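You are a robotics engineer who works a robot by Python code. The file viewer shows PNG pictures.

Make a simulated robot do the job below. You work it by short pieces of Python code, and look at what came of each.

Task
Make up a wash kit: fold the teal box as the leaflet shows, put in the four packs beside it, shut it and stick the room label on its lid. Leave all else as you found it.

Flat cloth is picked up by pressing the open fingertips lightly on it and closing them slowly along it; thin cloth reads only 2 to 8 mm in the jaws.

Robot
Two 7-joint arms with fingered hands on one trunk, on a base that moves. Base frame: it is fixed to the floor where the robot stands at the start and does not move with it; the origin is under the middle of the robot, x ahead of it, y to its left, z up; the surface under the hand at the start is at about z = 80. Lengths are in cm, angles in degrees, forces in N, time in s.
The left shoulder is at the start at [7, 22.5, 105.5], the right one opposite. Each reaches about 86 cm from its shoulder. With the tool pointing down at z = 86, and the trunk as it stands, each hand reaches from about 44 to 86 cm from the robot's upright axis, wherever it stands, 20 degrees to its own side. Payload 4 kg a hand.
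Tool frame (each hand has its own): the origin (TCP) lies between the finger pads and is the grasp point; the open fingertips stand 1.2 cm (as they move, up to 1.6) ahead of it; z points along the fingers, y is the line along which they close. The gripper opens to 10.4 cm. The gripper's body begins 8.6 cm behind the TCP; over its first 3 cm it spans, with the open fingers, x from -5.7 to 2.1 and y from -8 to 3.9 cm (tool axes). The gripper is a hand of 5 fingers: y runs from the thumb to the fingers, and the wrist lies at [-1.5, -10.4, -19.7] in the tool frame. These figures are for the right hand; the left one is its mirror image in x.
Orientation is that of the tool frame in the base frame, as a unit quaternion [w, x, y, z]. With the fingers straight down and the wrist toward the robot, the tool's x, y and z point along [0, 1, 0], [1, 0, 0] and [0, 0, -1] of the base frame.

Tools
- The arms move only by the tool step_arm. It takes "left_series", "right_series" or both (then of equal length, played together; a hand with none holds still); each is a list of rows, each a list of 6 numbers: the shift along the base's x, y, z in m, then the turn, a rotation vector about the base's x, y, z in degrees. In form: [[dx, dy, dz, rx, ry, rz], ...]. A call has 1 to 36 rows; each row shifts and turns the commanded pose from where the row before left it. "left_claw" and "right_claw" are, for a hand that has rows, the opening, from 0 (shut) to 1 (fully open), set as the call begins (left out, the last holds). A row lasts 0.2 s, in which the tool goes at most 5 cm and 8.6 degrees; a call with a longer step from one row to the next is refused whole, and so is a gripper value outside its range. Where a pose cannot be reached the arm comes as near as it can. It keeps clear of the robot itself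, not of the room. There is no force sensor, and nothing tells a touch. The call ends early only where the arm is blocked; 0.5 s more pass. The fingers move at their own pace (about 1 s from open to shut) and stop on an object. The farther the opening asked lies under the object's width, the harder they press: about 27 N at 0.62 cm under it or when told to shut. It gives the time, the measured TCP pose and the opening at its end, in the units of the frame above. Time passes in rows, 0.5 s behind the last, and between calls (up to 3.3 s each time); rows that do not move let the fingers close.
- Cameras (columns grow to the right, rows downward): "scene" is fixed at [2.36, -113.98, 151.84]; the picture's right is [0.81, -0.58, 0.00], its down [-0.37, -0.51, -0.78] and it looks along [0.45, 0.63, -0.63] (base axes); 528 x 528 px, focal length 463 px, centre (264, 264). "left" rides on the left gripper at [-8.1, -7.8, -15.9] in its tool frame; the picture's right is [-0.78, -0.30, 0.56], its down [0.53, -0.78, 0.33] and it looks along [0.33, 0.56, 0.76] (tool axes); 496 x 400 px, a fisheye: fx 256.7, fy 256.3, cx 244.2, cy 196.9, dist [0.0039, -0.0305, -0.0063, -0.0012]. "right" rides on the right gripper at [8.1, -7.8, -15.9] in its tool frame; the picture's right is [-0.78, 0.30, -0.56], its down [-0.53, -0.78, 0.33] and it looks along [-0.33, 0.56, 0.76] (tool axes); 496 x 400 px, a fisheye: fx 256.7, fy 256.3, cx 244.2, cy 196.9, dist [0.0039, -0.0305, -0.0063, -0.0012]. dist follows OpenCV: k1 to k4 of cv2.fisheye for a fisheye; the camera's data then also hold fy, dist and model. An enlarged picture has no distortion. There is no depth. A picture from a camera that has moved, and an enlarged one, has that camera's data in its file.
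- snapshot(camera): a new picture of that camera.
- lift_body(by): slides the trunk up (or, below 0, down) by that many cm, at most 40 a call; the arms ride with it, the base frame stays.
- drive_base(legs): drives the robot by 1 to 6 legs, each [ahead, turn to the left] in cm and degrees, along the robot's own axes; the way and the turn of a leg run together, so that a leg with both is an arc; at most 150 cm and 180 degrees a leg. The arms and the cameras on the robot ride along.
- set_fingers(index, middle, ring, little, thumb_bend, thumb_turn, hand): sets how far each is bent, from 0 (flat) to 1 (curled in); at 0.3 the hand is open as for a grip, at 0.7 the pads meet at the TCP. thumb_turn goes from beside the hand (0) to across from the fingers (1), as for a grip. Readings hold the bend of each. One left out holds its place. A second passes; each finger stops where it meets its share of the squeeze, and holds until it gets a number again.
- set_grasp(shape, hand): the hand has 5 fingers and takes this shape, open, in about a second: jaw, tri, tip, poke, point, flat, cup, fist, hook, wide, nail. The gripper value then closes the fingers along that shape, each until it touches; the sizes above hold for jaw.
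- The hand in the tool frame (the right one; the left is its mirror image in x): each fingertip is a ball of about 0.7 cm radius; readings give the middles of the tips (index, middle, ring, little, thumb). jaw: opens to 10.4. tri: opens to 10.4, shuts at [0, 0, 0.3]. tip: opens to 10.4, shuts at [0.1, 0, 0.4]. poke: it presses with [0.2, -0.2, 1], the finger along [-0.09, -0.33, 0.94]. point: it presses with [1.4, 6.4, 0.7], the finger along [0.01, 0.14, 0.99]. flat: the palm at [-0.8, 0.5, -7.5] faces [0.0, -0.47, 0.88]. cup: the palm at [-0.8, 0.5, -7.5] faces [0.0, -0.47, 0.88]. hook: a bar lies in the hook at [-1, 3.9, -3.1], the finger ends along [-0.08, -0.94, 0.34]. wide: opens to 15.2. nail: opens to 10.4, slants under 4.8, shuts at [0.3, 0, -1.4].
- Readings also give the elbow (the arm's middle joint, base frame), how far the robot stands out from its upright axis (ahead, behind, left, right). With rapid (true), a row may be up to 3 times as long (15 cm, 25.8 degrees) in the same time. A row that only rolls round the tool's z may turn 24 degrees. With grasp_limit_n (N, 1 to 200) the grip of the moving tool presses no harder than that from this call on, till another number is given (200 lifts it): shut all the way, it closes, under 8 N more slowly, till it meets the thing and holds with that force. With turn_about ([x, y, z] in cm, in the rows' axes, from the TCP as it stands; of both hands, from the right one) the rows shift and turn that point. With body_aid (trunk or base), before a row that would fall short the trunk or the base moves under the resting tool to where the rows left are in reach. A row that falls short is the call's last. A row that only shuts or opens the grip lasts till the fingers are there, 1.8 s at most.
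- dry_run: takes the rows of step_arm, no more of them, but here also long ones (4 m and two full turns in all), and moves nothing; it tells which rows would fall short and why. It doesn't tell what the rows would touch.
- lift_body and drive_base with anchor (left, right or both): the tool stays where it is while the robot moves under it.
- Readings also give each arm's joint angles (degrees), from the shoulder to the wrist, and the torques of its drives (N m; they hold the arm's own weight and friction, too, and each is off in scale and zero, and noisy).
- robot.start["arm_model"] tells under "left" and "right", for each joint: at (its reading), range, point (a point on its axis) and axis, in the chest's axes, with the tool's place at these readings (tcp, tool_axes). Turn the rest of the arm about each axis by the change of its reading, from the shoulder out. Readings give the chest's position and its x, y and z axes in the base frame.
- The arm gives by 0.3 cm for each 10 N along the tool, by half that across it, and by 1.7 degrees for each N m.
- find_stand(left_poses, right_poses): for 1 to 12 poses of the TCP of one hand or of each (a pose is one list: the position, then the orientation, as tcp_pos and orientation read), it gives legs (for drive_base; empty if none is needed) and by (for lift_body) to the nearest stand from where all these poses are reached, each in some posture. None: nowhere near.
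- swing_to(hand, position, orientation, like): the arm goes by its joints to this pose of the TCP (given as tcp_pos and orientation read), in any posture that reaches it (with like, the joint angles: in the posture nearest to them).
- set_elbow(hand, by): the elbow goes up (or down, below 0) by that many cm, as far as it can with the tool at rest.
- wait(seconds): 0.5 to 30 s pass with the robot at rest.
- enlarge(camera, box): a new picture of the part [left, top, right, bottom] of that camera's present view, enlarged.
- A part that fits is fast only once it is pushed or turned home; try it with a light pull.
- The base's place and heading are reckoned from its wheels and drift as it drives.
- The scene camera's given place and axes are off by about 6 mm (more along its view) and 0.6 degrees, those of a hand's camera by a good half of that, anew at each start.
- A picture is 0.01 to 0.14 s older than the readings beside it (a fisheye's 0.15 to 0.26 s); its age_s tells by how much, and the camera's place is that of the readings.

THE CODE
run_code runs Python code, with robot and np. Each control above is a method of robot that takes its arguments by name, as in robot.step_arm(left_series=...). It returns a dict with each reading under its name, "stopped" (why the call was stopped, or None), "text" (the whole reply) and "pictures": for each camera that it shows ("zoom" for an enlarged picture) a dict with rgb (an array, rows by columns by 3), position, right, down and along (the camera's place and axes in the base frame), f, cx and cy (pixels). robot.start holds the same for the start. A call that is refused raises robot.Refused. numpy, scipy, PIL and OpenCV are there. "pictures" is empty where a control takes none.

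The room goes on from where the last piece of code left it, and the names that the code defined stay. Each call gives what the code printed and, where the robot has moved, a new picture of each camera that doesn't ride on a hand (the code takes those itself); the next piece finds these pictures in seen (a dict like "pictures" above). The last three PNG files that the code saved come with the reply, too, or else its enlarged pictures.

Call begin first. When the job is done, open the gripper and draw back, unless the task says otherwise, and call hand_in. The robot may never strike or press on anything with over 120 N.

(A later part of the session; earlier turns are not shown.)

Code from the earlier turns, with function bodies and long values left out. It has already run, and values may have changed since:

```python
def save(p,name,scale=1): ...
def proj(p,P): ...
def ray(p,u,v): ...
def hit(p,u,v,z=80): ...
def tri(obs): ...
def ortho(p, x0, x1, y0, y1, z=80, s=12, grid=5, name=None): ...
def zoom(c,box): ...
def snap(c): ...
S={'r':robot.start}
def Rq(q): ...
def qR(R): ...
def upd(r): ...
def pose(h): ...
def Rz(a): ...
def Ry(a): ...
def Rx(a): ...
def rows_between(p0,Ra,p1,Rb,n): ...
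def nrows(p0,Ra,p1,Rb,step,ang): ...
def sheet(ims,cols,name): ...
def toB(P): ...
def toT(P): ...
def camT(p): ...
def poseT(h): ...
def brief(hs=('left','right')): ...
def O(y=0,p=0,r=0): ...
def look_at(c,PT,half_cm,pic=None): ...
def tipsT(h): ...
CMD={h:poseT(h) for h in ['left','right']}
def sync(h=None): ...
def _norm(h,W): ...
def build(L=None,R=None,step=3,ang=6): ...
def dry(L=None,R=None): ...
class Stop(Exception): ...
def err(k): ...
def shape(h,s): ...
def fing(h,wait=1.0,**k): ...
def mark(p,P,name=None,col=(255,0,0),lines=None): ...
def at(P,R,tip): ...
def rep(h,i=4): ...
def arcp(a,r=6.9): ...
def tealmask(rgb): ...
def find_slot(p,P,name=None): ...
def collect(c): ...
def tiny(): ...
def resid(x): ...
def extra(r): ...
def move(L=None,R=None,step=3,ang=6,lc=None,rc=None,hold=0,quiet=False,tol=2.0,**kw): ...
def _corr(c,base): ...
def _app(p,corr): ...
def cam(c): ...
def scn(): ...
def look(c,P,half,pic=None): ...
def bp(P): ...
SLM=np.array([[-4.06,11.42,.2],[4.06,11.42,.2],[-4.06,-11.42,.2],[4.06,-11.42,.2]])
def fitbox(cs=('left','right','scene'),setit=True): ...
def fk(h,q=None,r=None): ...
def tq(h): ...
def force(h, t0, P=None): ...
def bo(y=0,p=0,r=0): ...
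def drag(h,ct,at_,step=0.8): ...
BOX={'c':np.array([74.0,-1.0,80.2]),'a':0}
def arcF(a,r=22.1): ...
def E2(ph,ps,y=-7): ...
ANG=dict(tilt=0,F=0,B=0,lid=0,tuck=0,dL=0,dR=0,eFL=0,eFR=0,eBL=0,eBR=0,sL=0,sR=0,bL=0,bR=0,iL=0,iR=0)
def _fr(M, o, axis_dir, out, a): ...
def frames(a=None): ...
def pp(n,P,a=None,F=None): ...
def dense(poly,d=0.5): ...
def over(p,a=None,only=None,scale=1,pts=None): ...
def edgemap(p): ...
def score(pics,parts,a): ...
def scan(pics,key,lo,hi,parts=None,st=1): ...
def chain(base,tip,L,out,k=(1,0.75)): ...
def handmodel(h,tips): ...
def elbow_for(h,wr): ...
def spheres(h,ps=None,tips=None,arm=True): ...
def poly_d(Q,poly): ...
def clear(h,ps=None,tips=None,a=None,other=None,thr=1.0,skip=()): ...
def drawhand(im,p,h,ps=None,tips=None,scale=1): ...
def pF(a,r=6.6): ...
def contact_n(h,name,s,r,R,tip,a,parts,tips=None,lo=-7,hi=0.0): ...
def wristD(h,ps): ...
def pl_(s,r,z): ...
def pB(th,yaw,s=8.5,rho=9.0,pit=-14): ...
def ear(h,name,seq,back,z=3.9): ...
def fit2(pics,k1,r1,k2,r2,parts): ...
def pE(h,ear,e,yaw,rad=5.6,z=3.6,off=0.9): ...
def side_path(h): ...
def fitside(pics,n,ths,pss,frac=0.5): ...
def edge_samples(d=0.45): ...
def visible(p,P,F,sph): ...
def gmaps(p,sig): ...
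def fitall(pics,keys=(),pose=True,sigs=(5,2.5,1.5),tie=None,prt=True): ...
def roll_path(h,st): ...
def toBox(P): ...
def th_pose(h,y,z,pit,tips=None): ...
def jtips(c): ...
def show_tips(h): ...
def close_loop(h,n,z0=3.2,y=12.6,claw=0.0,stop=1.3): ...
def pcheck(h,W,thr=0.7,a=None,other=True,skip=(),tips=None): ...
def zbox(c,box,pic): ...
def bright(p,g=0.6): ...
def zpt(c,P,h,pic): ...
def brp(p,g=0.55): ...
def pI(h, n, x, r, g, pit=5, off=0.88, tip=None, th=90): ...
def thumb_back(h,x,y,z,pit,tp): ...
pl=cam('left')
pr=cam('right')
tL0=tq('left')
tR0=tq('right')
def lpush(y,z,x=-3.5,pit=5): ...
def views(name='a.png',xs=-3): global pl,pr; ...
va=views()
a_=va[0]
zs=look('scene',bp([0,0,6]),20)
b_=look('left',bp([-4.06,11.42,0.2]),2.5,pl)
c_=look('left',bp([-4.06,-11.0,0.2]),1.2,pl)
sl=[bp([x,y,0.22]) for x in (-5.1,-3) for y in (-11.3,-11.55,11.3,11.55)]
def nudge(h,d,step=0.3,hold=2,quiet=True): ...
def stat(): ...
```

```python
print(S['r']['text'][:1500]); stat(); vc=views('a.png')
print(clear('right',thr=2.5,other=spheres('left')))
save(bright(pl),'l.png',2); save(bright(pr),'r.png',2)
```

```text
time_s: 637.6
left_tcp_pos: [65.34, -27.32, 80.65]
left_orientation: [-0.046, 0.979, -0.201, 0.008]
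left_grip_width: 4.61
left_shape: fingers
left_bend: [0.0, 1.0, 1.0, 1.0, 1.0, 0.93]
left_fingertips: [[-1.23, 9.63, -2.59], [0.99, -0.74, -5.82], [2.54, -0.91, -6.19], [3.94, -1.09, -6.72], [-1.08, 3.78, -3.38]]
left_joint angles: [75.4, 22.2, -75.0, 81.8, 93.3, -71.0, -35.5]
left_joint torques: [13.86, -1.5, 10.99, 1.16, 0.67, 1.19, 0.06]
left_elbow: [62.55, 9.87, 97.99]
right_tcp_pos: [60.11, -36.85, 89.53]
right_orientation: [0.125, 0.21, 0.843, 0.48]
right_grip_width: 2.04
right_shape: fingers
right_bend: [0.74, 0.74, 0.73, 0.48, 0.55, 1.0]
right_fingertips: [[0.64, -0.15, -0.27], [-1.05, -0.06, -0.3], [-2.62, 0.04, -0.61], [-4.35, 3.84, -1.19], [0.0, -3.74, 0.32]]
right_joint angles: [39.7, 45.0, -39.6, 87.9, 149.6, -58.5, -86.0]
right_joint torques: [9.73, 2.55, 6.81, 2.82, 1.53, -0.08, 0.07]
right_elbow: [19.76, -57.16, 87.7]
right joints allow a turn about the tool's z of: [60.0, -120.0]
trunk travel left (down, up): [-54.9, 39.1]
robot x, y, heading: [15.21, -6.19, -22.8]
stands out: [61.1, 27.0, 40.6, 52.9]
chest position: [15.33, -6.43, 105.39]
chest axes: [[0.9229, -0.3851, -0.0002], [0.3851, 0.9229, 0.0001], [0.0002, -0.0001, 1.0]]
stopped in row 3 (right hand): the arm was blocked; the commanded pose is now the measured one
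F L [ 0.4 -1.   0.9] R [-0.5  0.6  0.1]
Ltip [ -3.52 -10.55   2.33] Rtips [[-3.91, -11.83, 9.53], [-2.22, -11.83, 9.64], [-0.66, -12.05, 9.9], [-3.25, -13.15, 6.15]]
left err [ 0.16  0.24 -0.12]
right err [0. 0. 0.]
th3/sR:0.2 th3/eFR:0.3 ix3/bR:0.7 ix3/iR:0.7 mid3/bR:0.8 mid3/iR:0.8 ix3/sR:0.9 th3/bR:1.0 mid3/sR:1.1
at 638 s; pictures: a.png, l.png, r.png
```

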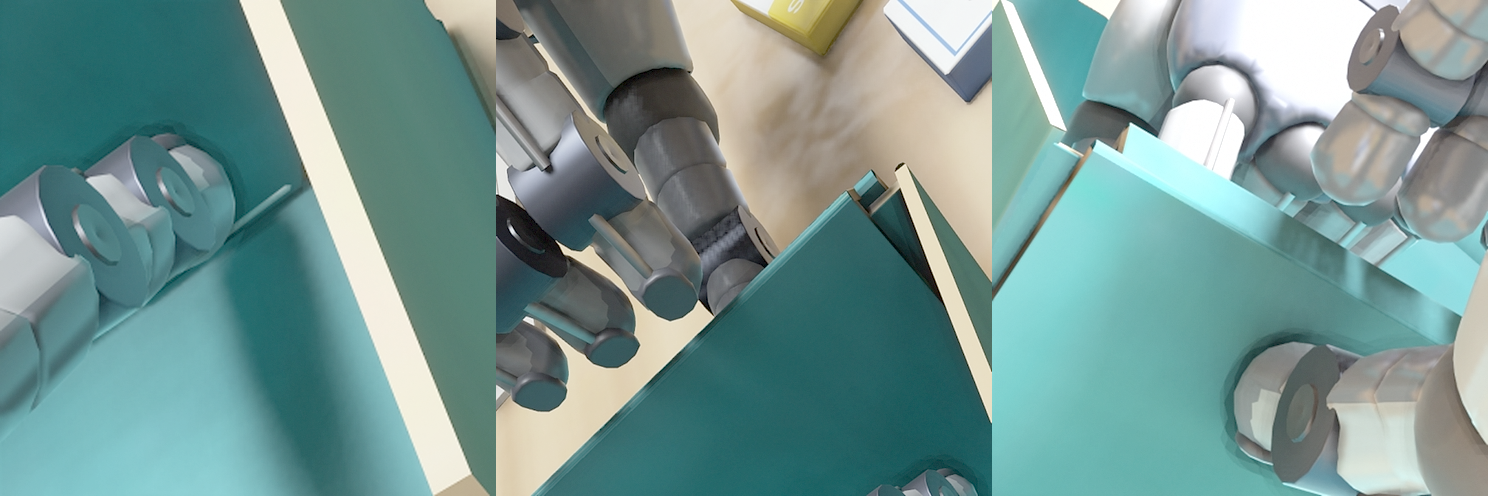

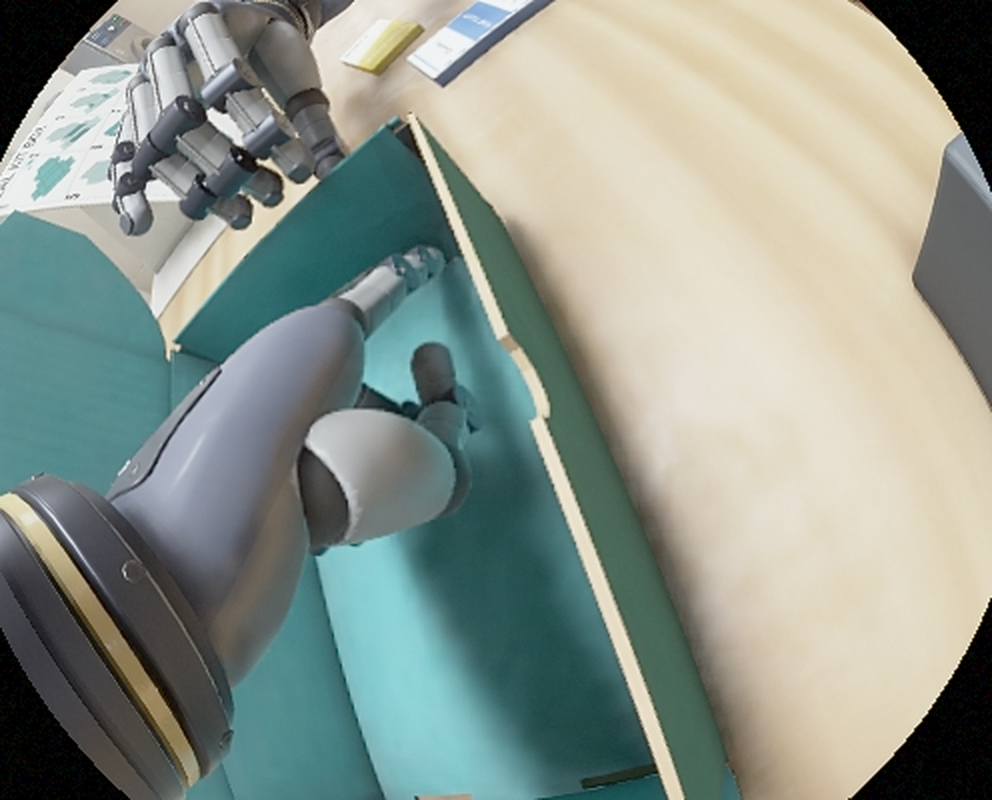

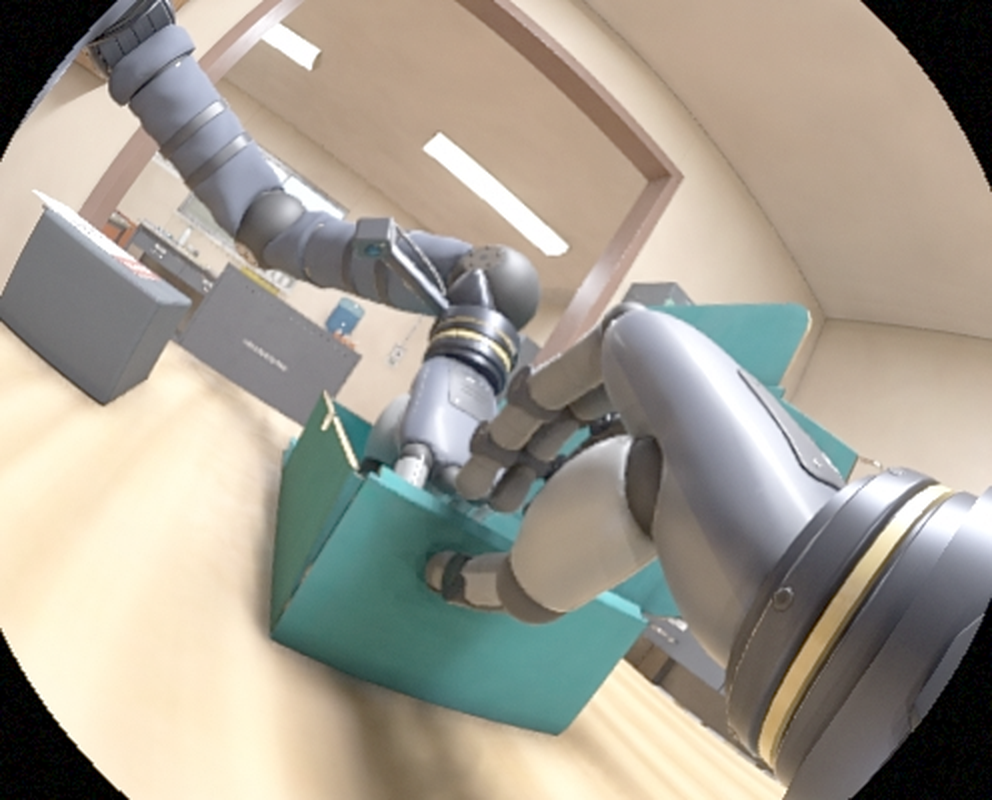

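```python
ze0=look('scene',[48,-40,82],14)
r=upd(robot.set_elbow(hand='right',by=8)); print(extra(r)); brief(); stat()
ze1=look('scene',[48,-40,82],14)
sheet([ze0,ze1],2,'a.png')
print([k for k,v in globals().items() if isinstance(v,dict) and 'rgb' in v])
```

```text
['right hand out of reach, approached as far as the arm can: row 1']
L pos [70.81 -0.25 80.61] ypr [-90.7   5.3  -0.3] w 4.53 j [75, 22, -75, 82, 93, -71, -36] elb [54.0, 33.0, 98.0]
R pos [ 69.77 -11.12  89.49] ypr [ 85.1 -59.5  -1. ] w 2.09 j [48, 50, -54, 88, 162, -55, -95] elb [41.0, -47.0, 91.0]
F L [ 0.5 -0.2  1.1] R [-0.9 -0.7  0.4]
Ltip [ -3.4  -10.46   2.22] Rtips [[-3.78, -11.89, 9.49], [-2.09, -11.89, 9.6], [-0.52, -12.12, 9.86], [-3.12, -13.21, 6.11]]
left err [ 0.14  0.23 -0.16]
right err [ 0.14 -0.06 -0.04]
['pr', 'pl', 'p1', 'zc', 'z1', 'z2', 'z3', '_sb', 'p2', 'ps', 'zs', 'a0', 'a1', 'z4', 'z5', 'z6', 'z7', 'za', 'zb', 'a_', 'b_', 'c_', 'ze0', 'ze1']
at 640 s; pictures: scene, a.png
```

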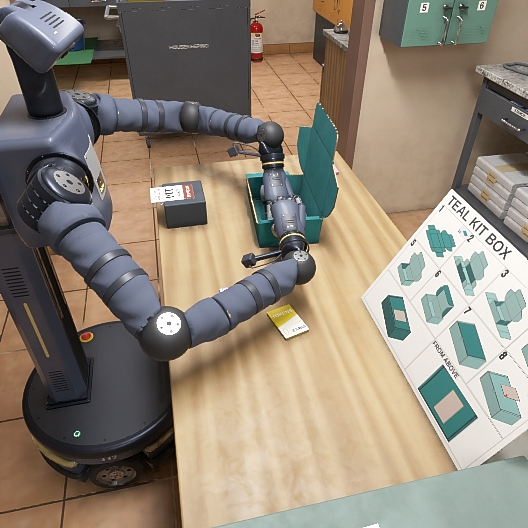

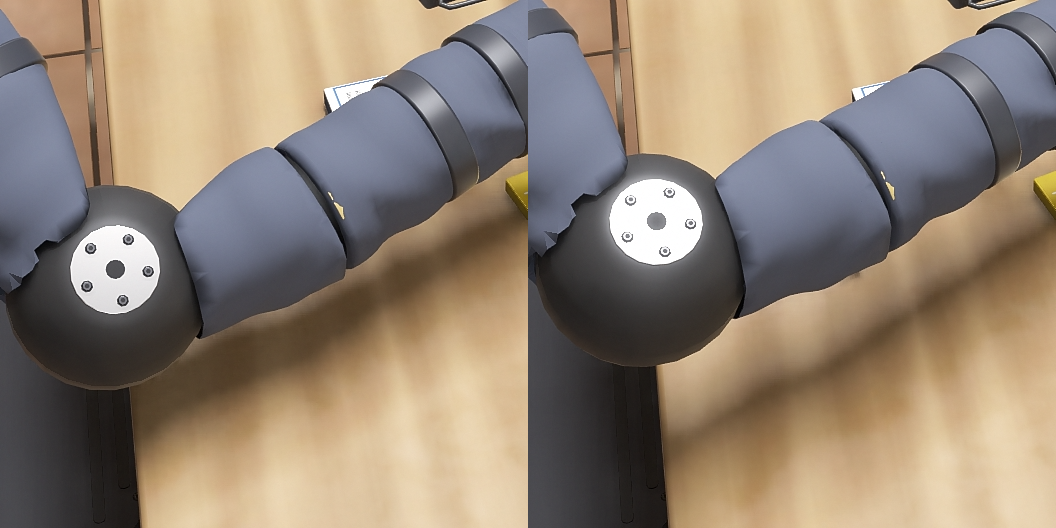

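```python
sync('right')
nudge('right',[-0.1,0.5,0]); brief(['right']); stat(); vc=views('a.png')
zs=look('scene',bp([0,0,6]),20)
fitall([zs,pl,pr],keys=['F','B','sR'],sigs=(2.5,1.5)); stat(); tiny()
```

```text
R pos [ 69.78 -10.84  89.63] ypr [ 85.3 -59.1  -1.5] w 2.32 j [48, 50, -53, 88, 161, -55, -94] elb [41.0, -47.0, 91.0]
F L [-0.  -4.9  1.6] R [-0.2  3.1 -0.8]
Ltip [ -2.9  -10.7    2.67] Rtips [[-3.79, -11.62, 9.63], [-2.1, -11.62, 9.75], [-0.54, -11.85, 10.01], [-2.94, -13.08, 6.16]]
left err [0.26 0.33 0.  ]
right err [ 0.09 -0.22  0.14]
box [74.07 -0.2 ] -4.37 {'F': np.float64(86.6), 'B': np.float64(84.7), 'sR': np.float64(88.5)}
F L [-0.  -4.9  1.6] R [-0.2  3.1 -0.8]
Ltip [ -3.21 -10.33   2.67] Rtips [[-4.11, -11.23, 9.63], [-2.43, -11.26, 9.75], [-0.87, -11.51, 10.01], [-3.29, -12.7, 6.16]]
left err [0.26 0.33 0.  ]
right err [ 0.09 -0.22  0.14]
at 642 s; pictures: scene, a.png, t.png
```

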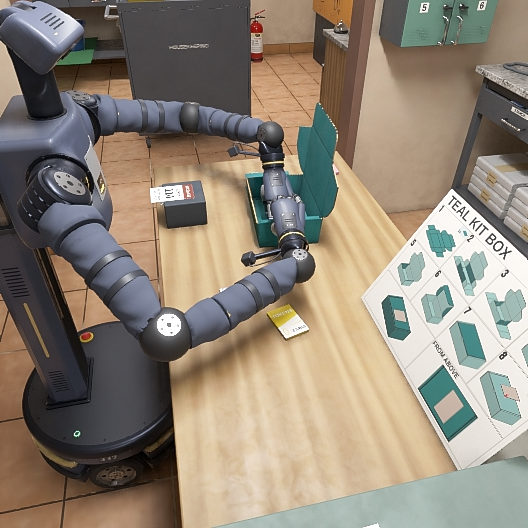

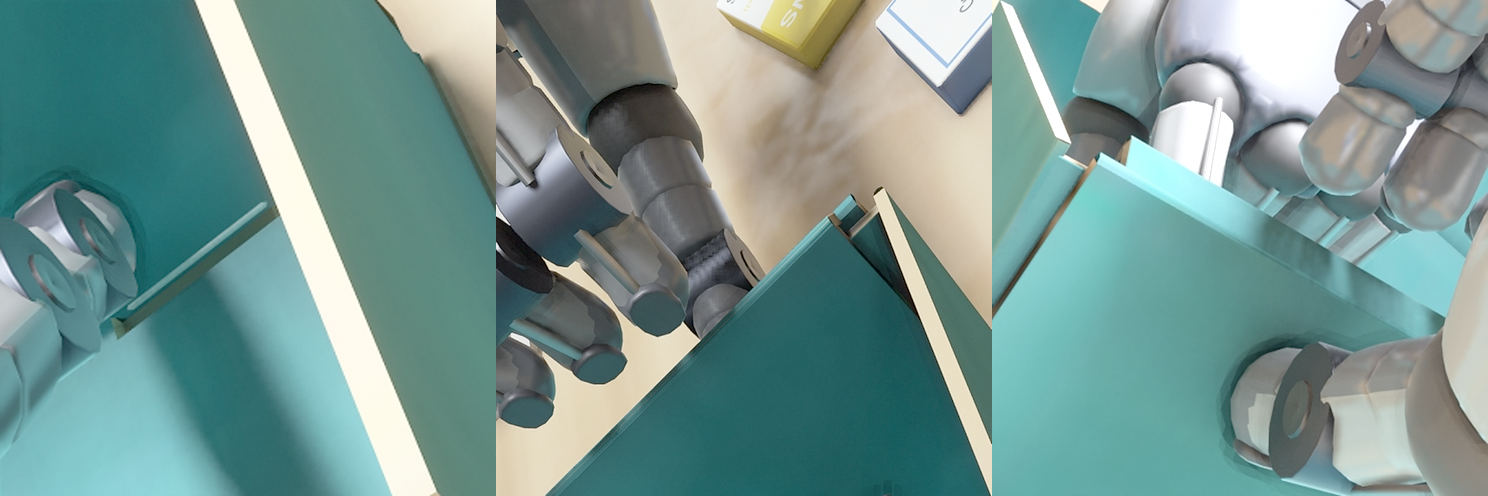

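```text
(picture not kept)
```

```python
for k in range(3):
    nudge('right',[0,0,-0.4],step=0.2); brief(['right']); stat()
vc=views('a.png'); tiny()
```

```text
R pos [ 69.59 -10.8   89.26] ypr [ 85.3 -59.1  -1.4] w 2.07 j [44, 48, -47, 88, 156, -56, -91] elb [41.0, -46.0, 89.0]
F L [-2.2 -4.4  0.4] R [ 1.5  3.8 -1.9]
Ltip [ -4.25 -10.25   2.39] Rtips [[-4.31, -11.2, 9.26], [-2.62, -11.23, 9.38], [-1.06, -11.48, 9.64], [-3.66, -12.55, 5.96]]
left err [ 0.22  0.26 -0.11]
right err [-0.11 -0.2   0.17]
R pos [ 69.46 -10.8   88.84] ypr [ 85.2 -59.5  -1.2] w 1.98 j [40, 46, -42, 88, 152, -58, -88] elb [40.0, -45.0, 88.0]
F L [ 0.9 -4.3  0.4] R [-0.3  1.9 -2.9]
Ltip [ -4.12 -10.1    2.15] Rtips [[-4.25, -11.18, 8.68], [-2.75, -11.24, 8.95], [-1.19, -11.49, 9.21], [-3.79, -12.54, 5.53]]
left err [ 0.08  0.26 -0.15]
right err [-0.24 -0.21  0.15]
R pos [ 69.51 -10.8   88.75] ypr [ 85.4 -59.4  -1.5] w 2.06 j [38, 43, -37, 88, 147, -59, -85] elb [40.0, -44.0, 87.0]
F L [ 1.  -3.7 -0.1] R [ 0.4  4.  -6.2]
Ltip [ -3.71 -10.05   2.23] Rtips [[-4.35, -11.04, 8.55], [-2.71, -11.39, 8.91], [-1.14, -11.5, 9.13], [-3.74, -12.54, 5.44]]
left err [ 0.09  0.31 -0.12]
right err [-0.19 -0.21  0.46]
at 646 s; pictures: scene, a.png, t.png
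```

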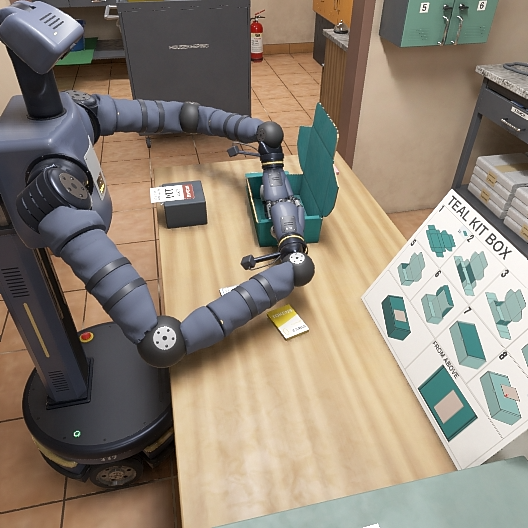

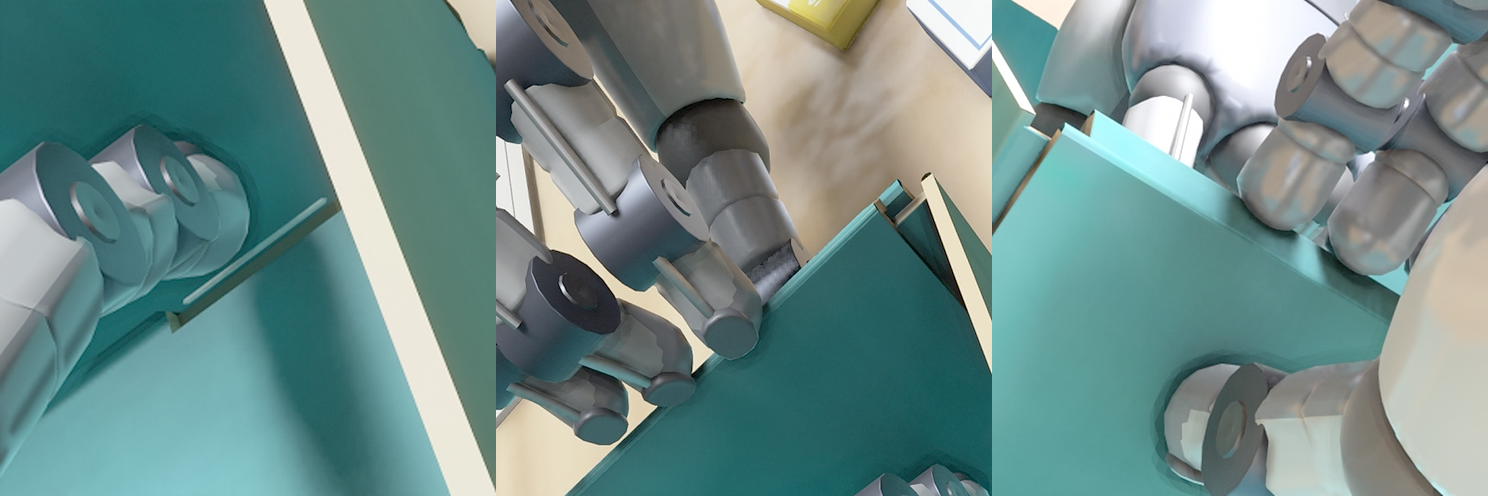

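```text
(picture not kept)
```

```python
nudge('right',[0,0,0.5],step=0.25)
r=upd(robot.lift_body(by=7,anchor='both')); print(r.get('stopped'),extra(r)); brief(); stat()
print(toT(r['chest position']))
```

```text
STOPPED: stopped in row 3 (right hand): the arm was blocked; the commanded pose is now the measured one
NOTE ['stopped in row 3 (right hand): the arm was blocked; the commanded pose is now the measured one']
R [ 69.73 -11.21  88.89] ypr [ 85.6 -58.9  -2.3] err [ 0.02 -0.6   0.1 ] [-0.7 -0.6 -0.5] j [40, 45, -40, 88, 150, -58, -87] elb [40, -45, 88]
Traceback (most recent call last):
  File "code119", line 1, in <module>
    nudge('right',[0,0,0.5],step=0.25)
    ~~~~~^^^^^^^^^^^^^^^^^^^^^^^^^^^^^
  File "code113", line 3, in nudge
    return move(**{h[0].upper():[w]},step=step,hold=hold,quiet=quiet)
  File "code31", line 25, in move
    raise Stop('move did not arrive')
Stop: move did not arrive
at 648 s; pictures: scene
```

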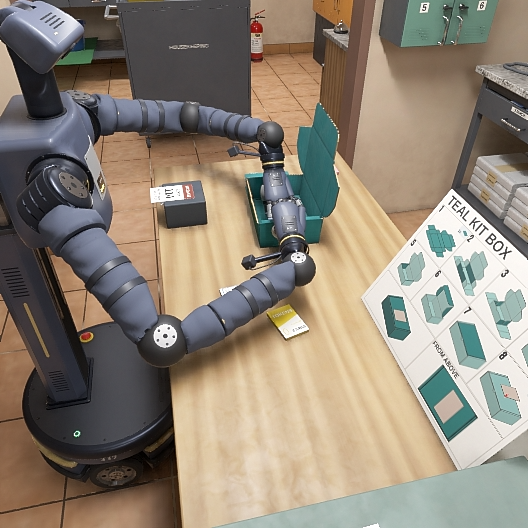

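```python
r=upd(robot.lift_body(by=8,anchor='both')); print(r.get('stopped'),extra(r)); brief(); stat()
print(toT(r['chest position']))
ze1=look('scene',[48,-40,82],14); save(ze1,'a.png')
```

```text
None []
L pos [70.78 -0.31 80.59] ypr [-91.1   5.5  -0.2] w 4.9 j [68, 21, -78, 78, 90, -65, -41] elb [53.0, 32.0, 102.0]
R pos [ 69.7  -11.27  88.79] ypr [ 85.7 -58.8  -2.2] w 2.07 j [34, 41, -41, 79, 149, -64, -97] elb [40.0, -43.0, 93.0]
F L [ 1.  -3.1  1.1] R [-1.6  2.4 -0.9]
Ltip [ -3.14 -10.55   2.59] Rtips [[-4.01, -11.67, 8.7], [-2.51, -11.74, 8.85], [-0.92, -11.95, 9.19], [-3.2, -13.01, 5.48]]
left err [ 0.13  0.17 -0.18]
right err [-0.03 -0.06 -0.1 ]
[ 16.60207986  -0.12627089 113.27      ]
at 650 s; pictures: scene, a.png
```

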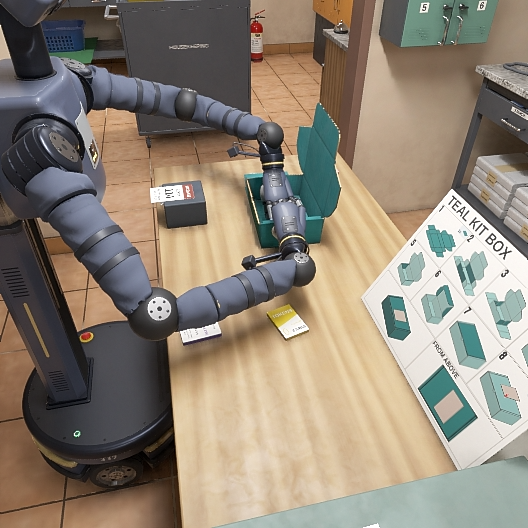

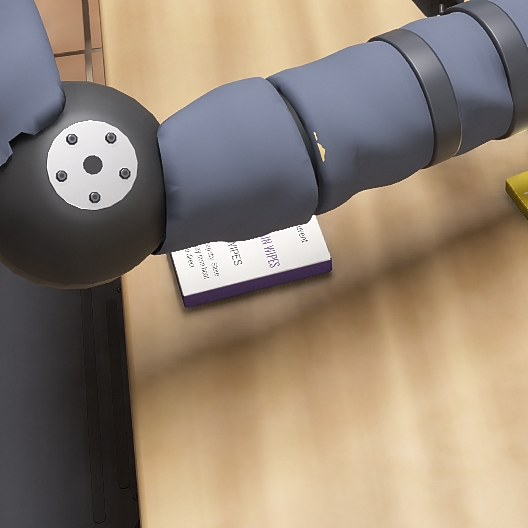

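```python
sync('right'); 
tL0b=tq('left'); tR0=tq('right')
nudge('right',[-0.1,0.55,0.2],step=0.3); brief(['right']); stat()
vc=views('a.png'); tiny()
```

```text
R pos [ 69.83 -10.85  89.11] ypr [ 85.6 -58.6  -2.2] w 2.32 j [33, 39, -38, 79, 145, -64, -95] elb [39.0, -43.0, 92.0]
F L [ 1.3 -5.3  0.4] R [-1.   2.4  1. ]
Ltip [ -3.33 -10.46   2.55] Rtips [[-3.91, -11.25, 9.02], [-2.41, -11.32, 9.17], [-0.82, -11.53, 9.51], [-3.16, -12.71, 5.59]]
left err [ 0.06  0.28 -0.18]
right err [ 0.2  -0.13  0.12]
at 652 s; pictures: scene, a.png, t.png
```

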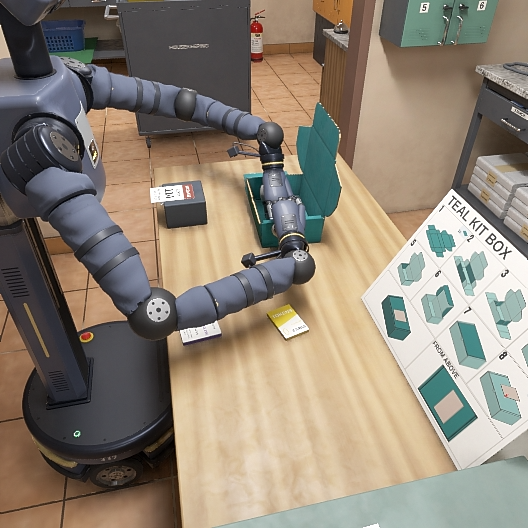

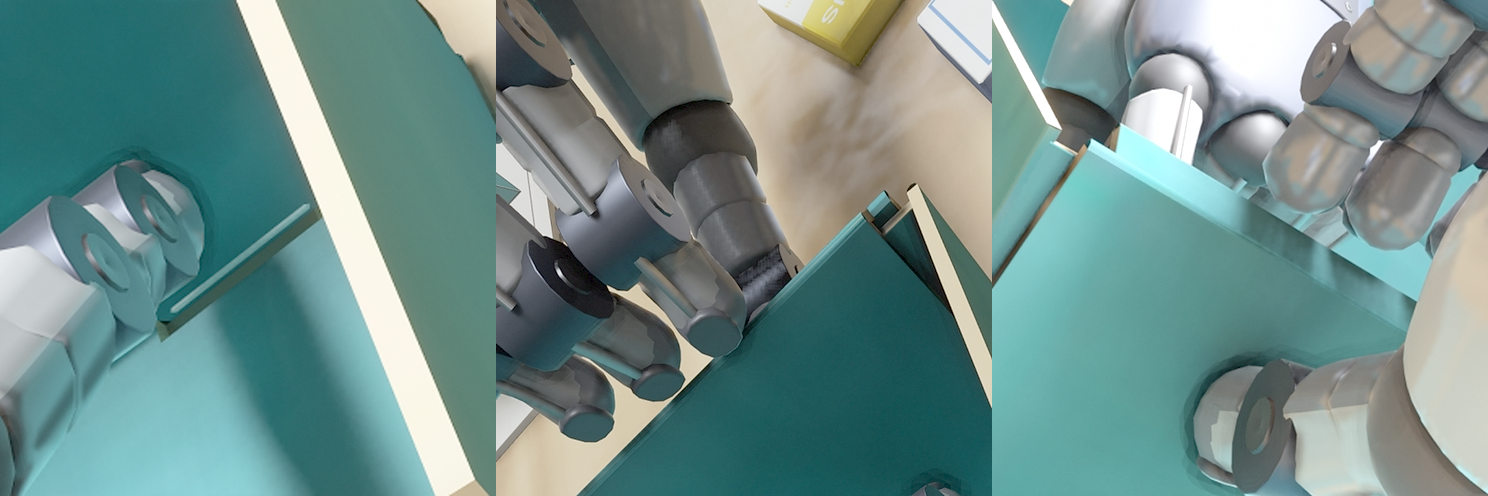

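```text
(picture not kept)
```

```python
tR0=tq('right'); IM=[]
for dz in (-0.9,-0.5,-0.5):
    assert S['r']['right_elbow'][2]>89.5
    nudge('right',[0,0,dz],step=0.3,hold=2); brief(['right']); stat(); IM+= [brp(v) for v in views('a.png')]
sheet(IM,3,'a.png'); tiny()
```

```text
R pos [ 69.68 -10.68  88.59] ypr [ 86.1 -59.1  -2.5] w 2.03 j [31, 37, -35, 79, 143, -65, -94] elb [39.0, -42.0, 91.0]
F L [-1.6 -3.1  0.5] R [  3.5  -1.6 -10.1]
Ltip [-4.39 -9.98  2.19] Rtips [[-4.08, -10.95, 8.53], [-2.6, -11.25, 8.77], [-0.98, -11.36, 8.99], [-3.52, -12.37, 5.35]]
left err [ 0.11  0.31 -0.07]
right err [0.04 0.04 0.5 ]
R pos [ 69.56 -10.68  88.55] ypr [ 86.1 -59.3  -2.7] w 2.1 j [31, 37, -34, 78, 143, -66, -95] elb [39.0, -41.0, 91.0]
F L [-2.5 -4.5  0.9] R [  3.7   0.4 -16.7]
Ltip [ -4.44 -10.07   2.4 ] Rtips [[-4.62, -11.06, 8.42], [-2.64, -11.16, 8.67], [-1.1, -11.39, 8.96], [-3.67, -12.41, 5.17]]
left err [ 0.11  0.36 -0.05]
right err [-0.08  0.02  0.96]
R pos [ 69.37 -10.79  88.34] ypr [ 87.  -59.5  -3.7] w 2.08 j [31, 37, -34, 78, 143, -66, -95] elb [39.0, -41.0, 91.0]
F L [ 0.4 -4.  -0. ] R [  6.    1.4 -25.1]
Ltip [ -3.83 -10.14   2.21] Rtips [[-4.2, -11.14, 8.32], [-2.82, -11.15, 8.37], [-1.29, -11.5, 8.77], [-3.73, -12.49, 4.95]]
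left err [0.07 0.23 0.04]
right err [-0.26 -0.1   1.25]
at 656 s; pictures: scene, a.png, t.png
```

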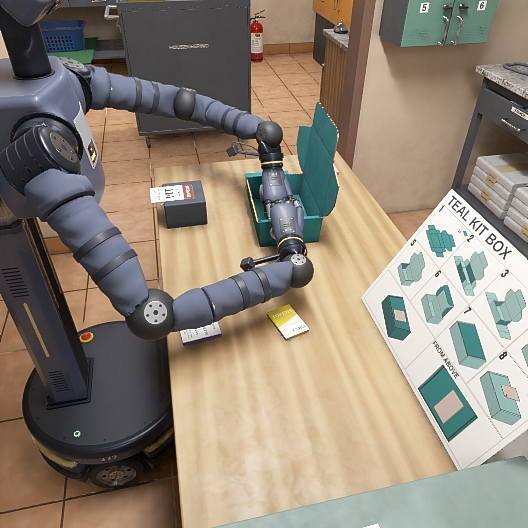

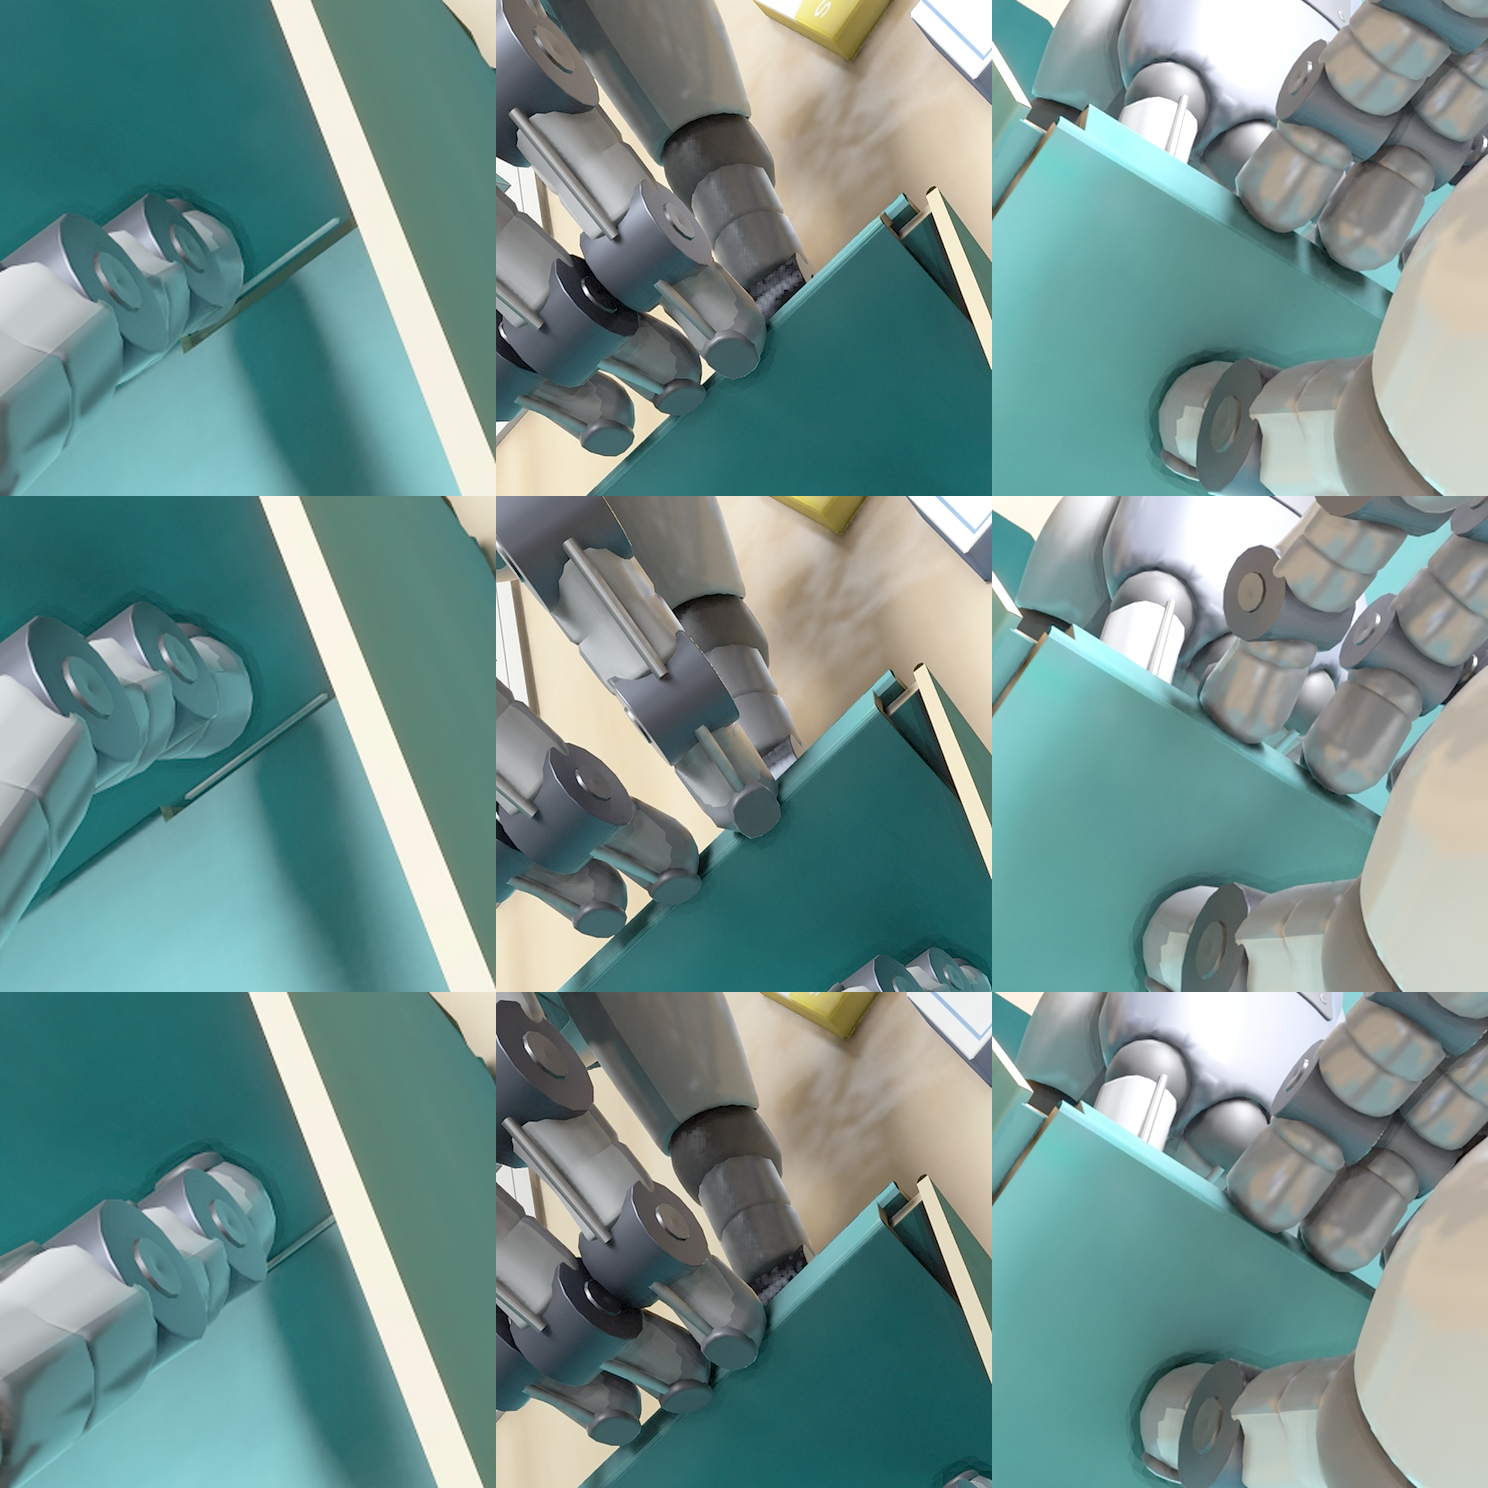

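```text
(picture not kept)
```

```python
IM=[]
nudge('left',[0.3,1.6,0.5],step=0.4); stat(); IM+=[brp(v) for v in views('a.png')]
nudge('right',[0,0,1.0],step=0.25); brief(['right']); stat(); IM+=[brp(v) for v in views('a.png')]
nudge('right',[0,-0.2,1.2],step=0.3); brief(['right']); stat(); IM+=[brp(v) for v in views('a.png')]
sheet(IM,3,'a.png'); tiny()
```

```text
F L [-0.6 -0.1 -0. ] R [  4.4   0.7 -24.1]
Ltip [-3.54 -8.66  2.81] Rtips [[-4.1, -11.09, 8.24], [-2.57, -11.08, 8.39], [-1.04, -11.44, 8.79], [-3.6, -12.32, 5.11]]
left err [ 0.12  0.19 -0.03]
right err [-0.01 -0.02  1.28]
R pos [ 69.7  -10.7   88.37] ypr [ 86.1 -59.1  -2.5] w 2.27 j [31, 37, -34, 78, 142, -66, -94] elb [39.0, -41.0, 91.0]
F L [-0.6  0.7  0.4] R [ 3.  -2.2 -6.6]
Ltip [-3.31 -8.76  2.88] Rtips [[-4.23, -10.96, 8.35], [-2.62, -11.17, 8.25], [-0.96, -11.38, 8.77], [-3.46, -12.5, 5.11]]
left err [0.34 0.1  0.03]
right err [0.06 0.01 0.28]
R pos [ 69.72 -10.96  89.34] ypr [ 85.7 -58.9  -2.1] w 2.01 j [31, 38, -34, 80, 142, -65, -93] elb [39.0, -42.0, 91.0]
F L [-0.4 -0.4 -0.4] R [ 1.9 -4.6  0.2]
Ltip [-3.37 -8.7   2.83] Rtips [[-4.04, -11.2, 9.23], [-2.49, -11.72, 8.99], [-0.92, -11.65, 9.74], [-3.46, -12.56, 6.08]]
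left err [ 0.32  0.17 -0.13]
right err [ 0.1  -0.05  0.05]
at 662 s; pictures: scene, a.png, t.png
```

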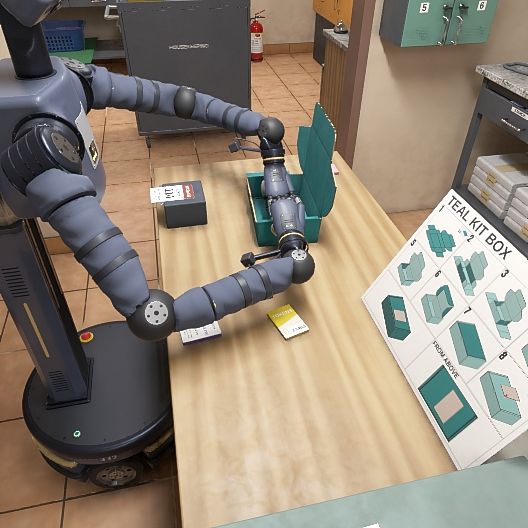

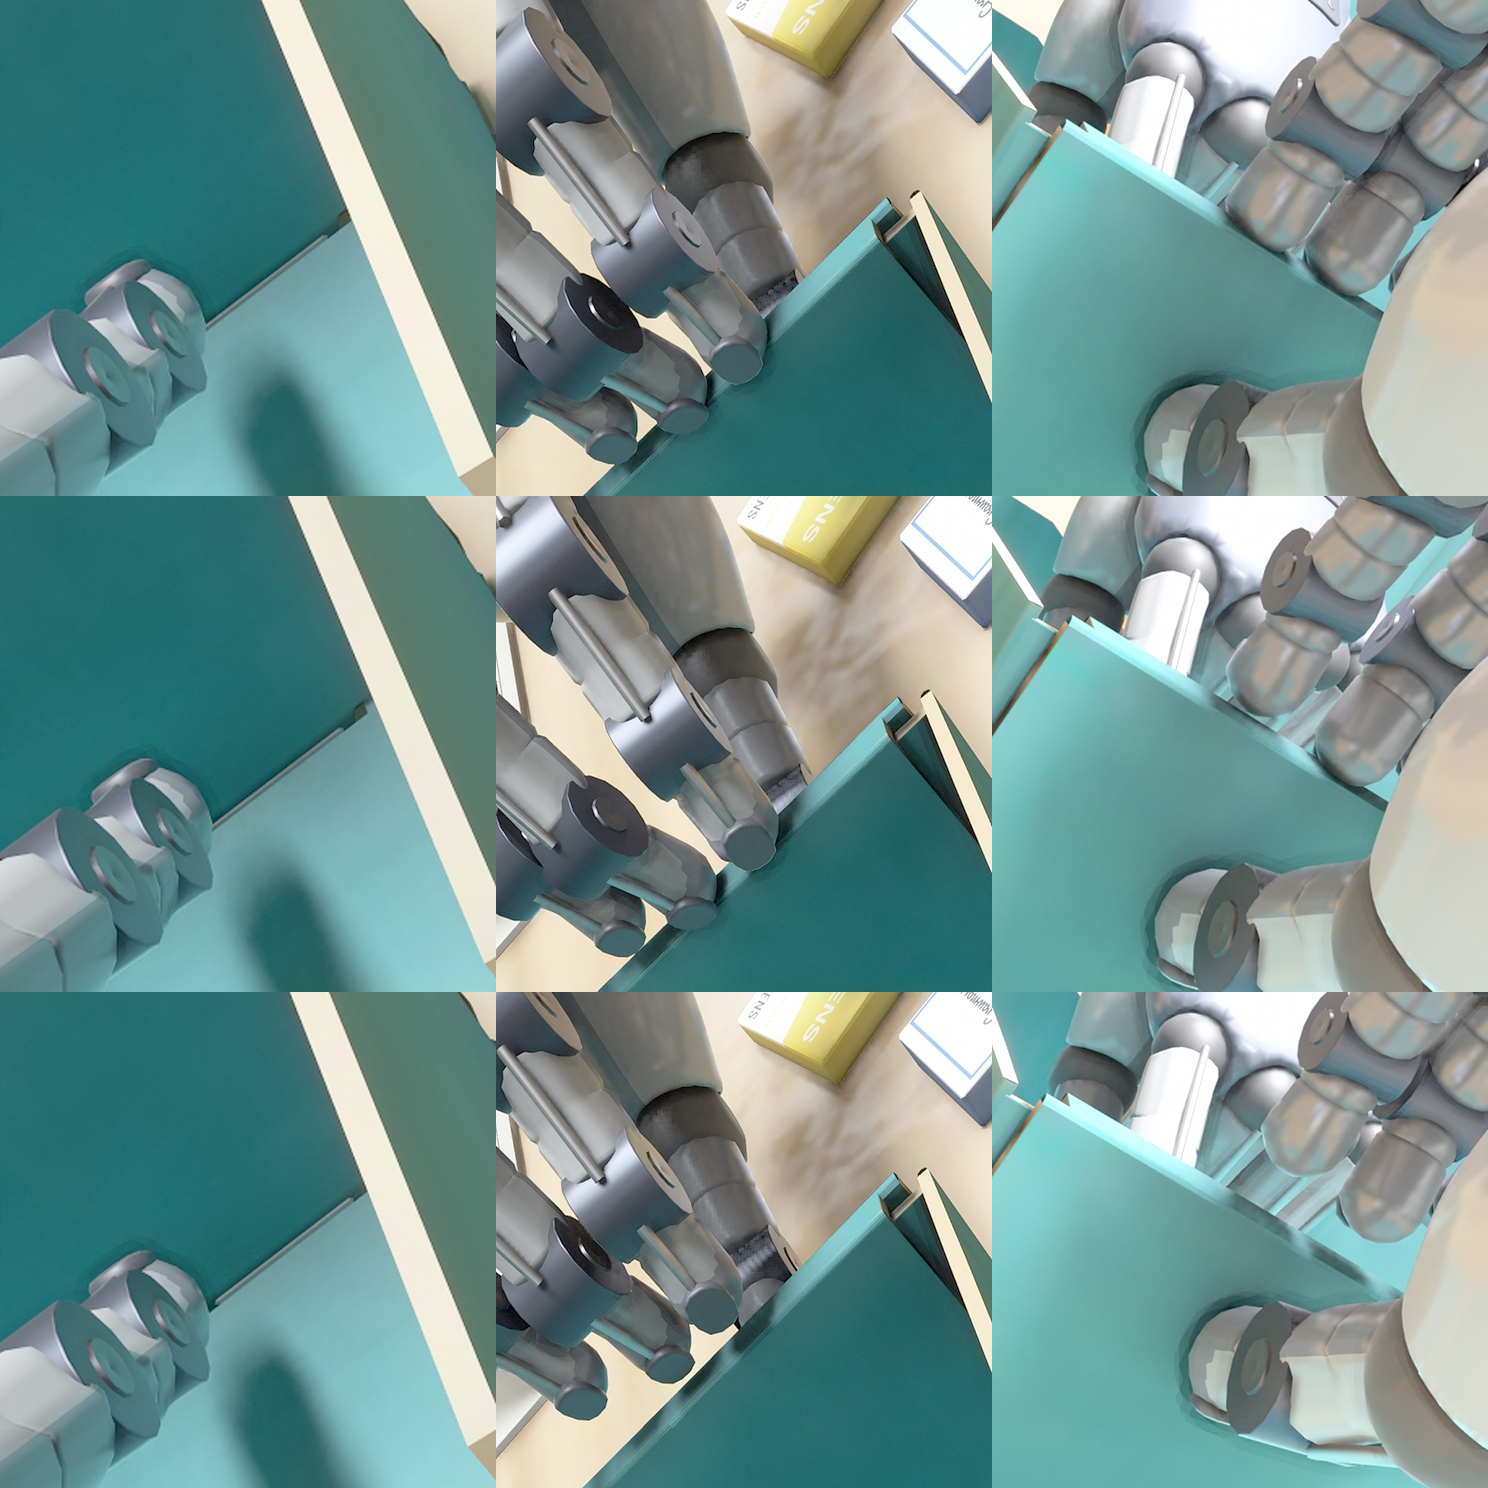

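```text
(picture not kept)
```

```python
ANG.update(sR=90,bR=90,iR=90)
def rel(h,d,R=None):
    p,R0_=CMD[h]; return (p+Rz(BOX['a']).apply(np.array(d,float)),R if R is not None else R0_)
WR=[rel('right',[0,-1,1.5]),rel('right',[0,-4,7],bo(88,-45))]
WL=[rel('left',[0.5,2,3]),rel('left',[0,3,11])]
pcheck('right',WR,thr=1.0); pcheck('left',WL,thr=1.0)
move(R=WR,step=1.5,hold=0); move(L=WL,step=2,hold=2)
pl=cam('left'); pr=cam('right'); zs=look('scene',bp([0,5,6]),26)
fitall([zs,pl,pr],keys=['F','B','sR','lid','dL','dR'])
fitall([zs,pl,pr],keys=['eFL','eBL','sL'],pose=False)
sheet([over(brp(pl),scale=1.6),over(brp(pr),scale=1.6),over(zs,scale=1.5),brp(look('left',bp([0,-11,2]),9,pl))],2,'a.png'); brief()
```

```text
check 7 [(0.1, 'th3/eFR', 0), (0.3, 'th3/sR', 0), (0.6, 'th3/bR', 0), (0.9, 'th3/iR', 0)]
check 9 []
R [ 69.38 -14.92  96.32] ypr [ 83.2 -44.8   0.3] err [ 0.06 -0.02  0.03] [-0.2  0.2 -0.2] j [42, 50, -38, 90, 135, -62, -73] elb [40, -47, 98]
L [71.65  4.31 92.19] ypr [-90.8   5.4  -0.2] err [ 0.35  0.21 -0.08] [ 0.4  0.2 -0.1] j [78, 28, -72, 83, 97, -76, -38] elb [53, 36, 107]
box [73.91  0.2 ] -5.03 {'F': np.float64(85.0), 'B': np.float64(84.7), 'sR': np.float64(88.8), 'lid': np.float64(-0.2), 'dL': np.float64(14.0), 'dR': np.float64(-0.8)}
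box [73.91  0.2 ] -5.03 {'eFL': np.float64(89.1), 'eBL': np.float64(87.3), 'sL': np.float64(-0.3)}
L pos [71.65  4.31 92.19] ypr [-90.8   5.4  -0.2] w 4.52 j [78, 28, -72, 83, 97, -76, -38] elb [53.0, 36.0, 107.0]
R pos [ 69.38 -14.92  96.31] ypr [ 83.2 -44.9   0.3] w 1.96 j [43, 50, -38, 90, 136, -62, -72] elb [39.0, -47.0, 98.0]
at 666 s; pictures: scene, a.png
```

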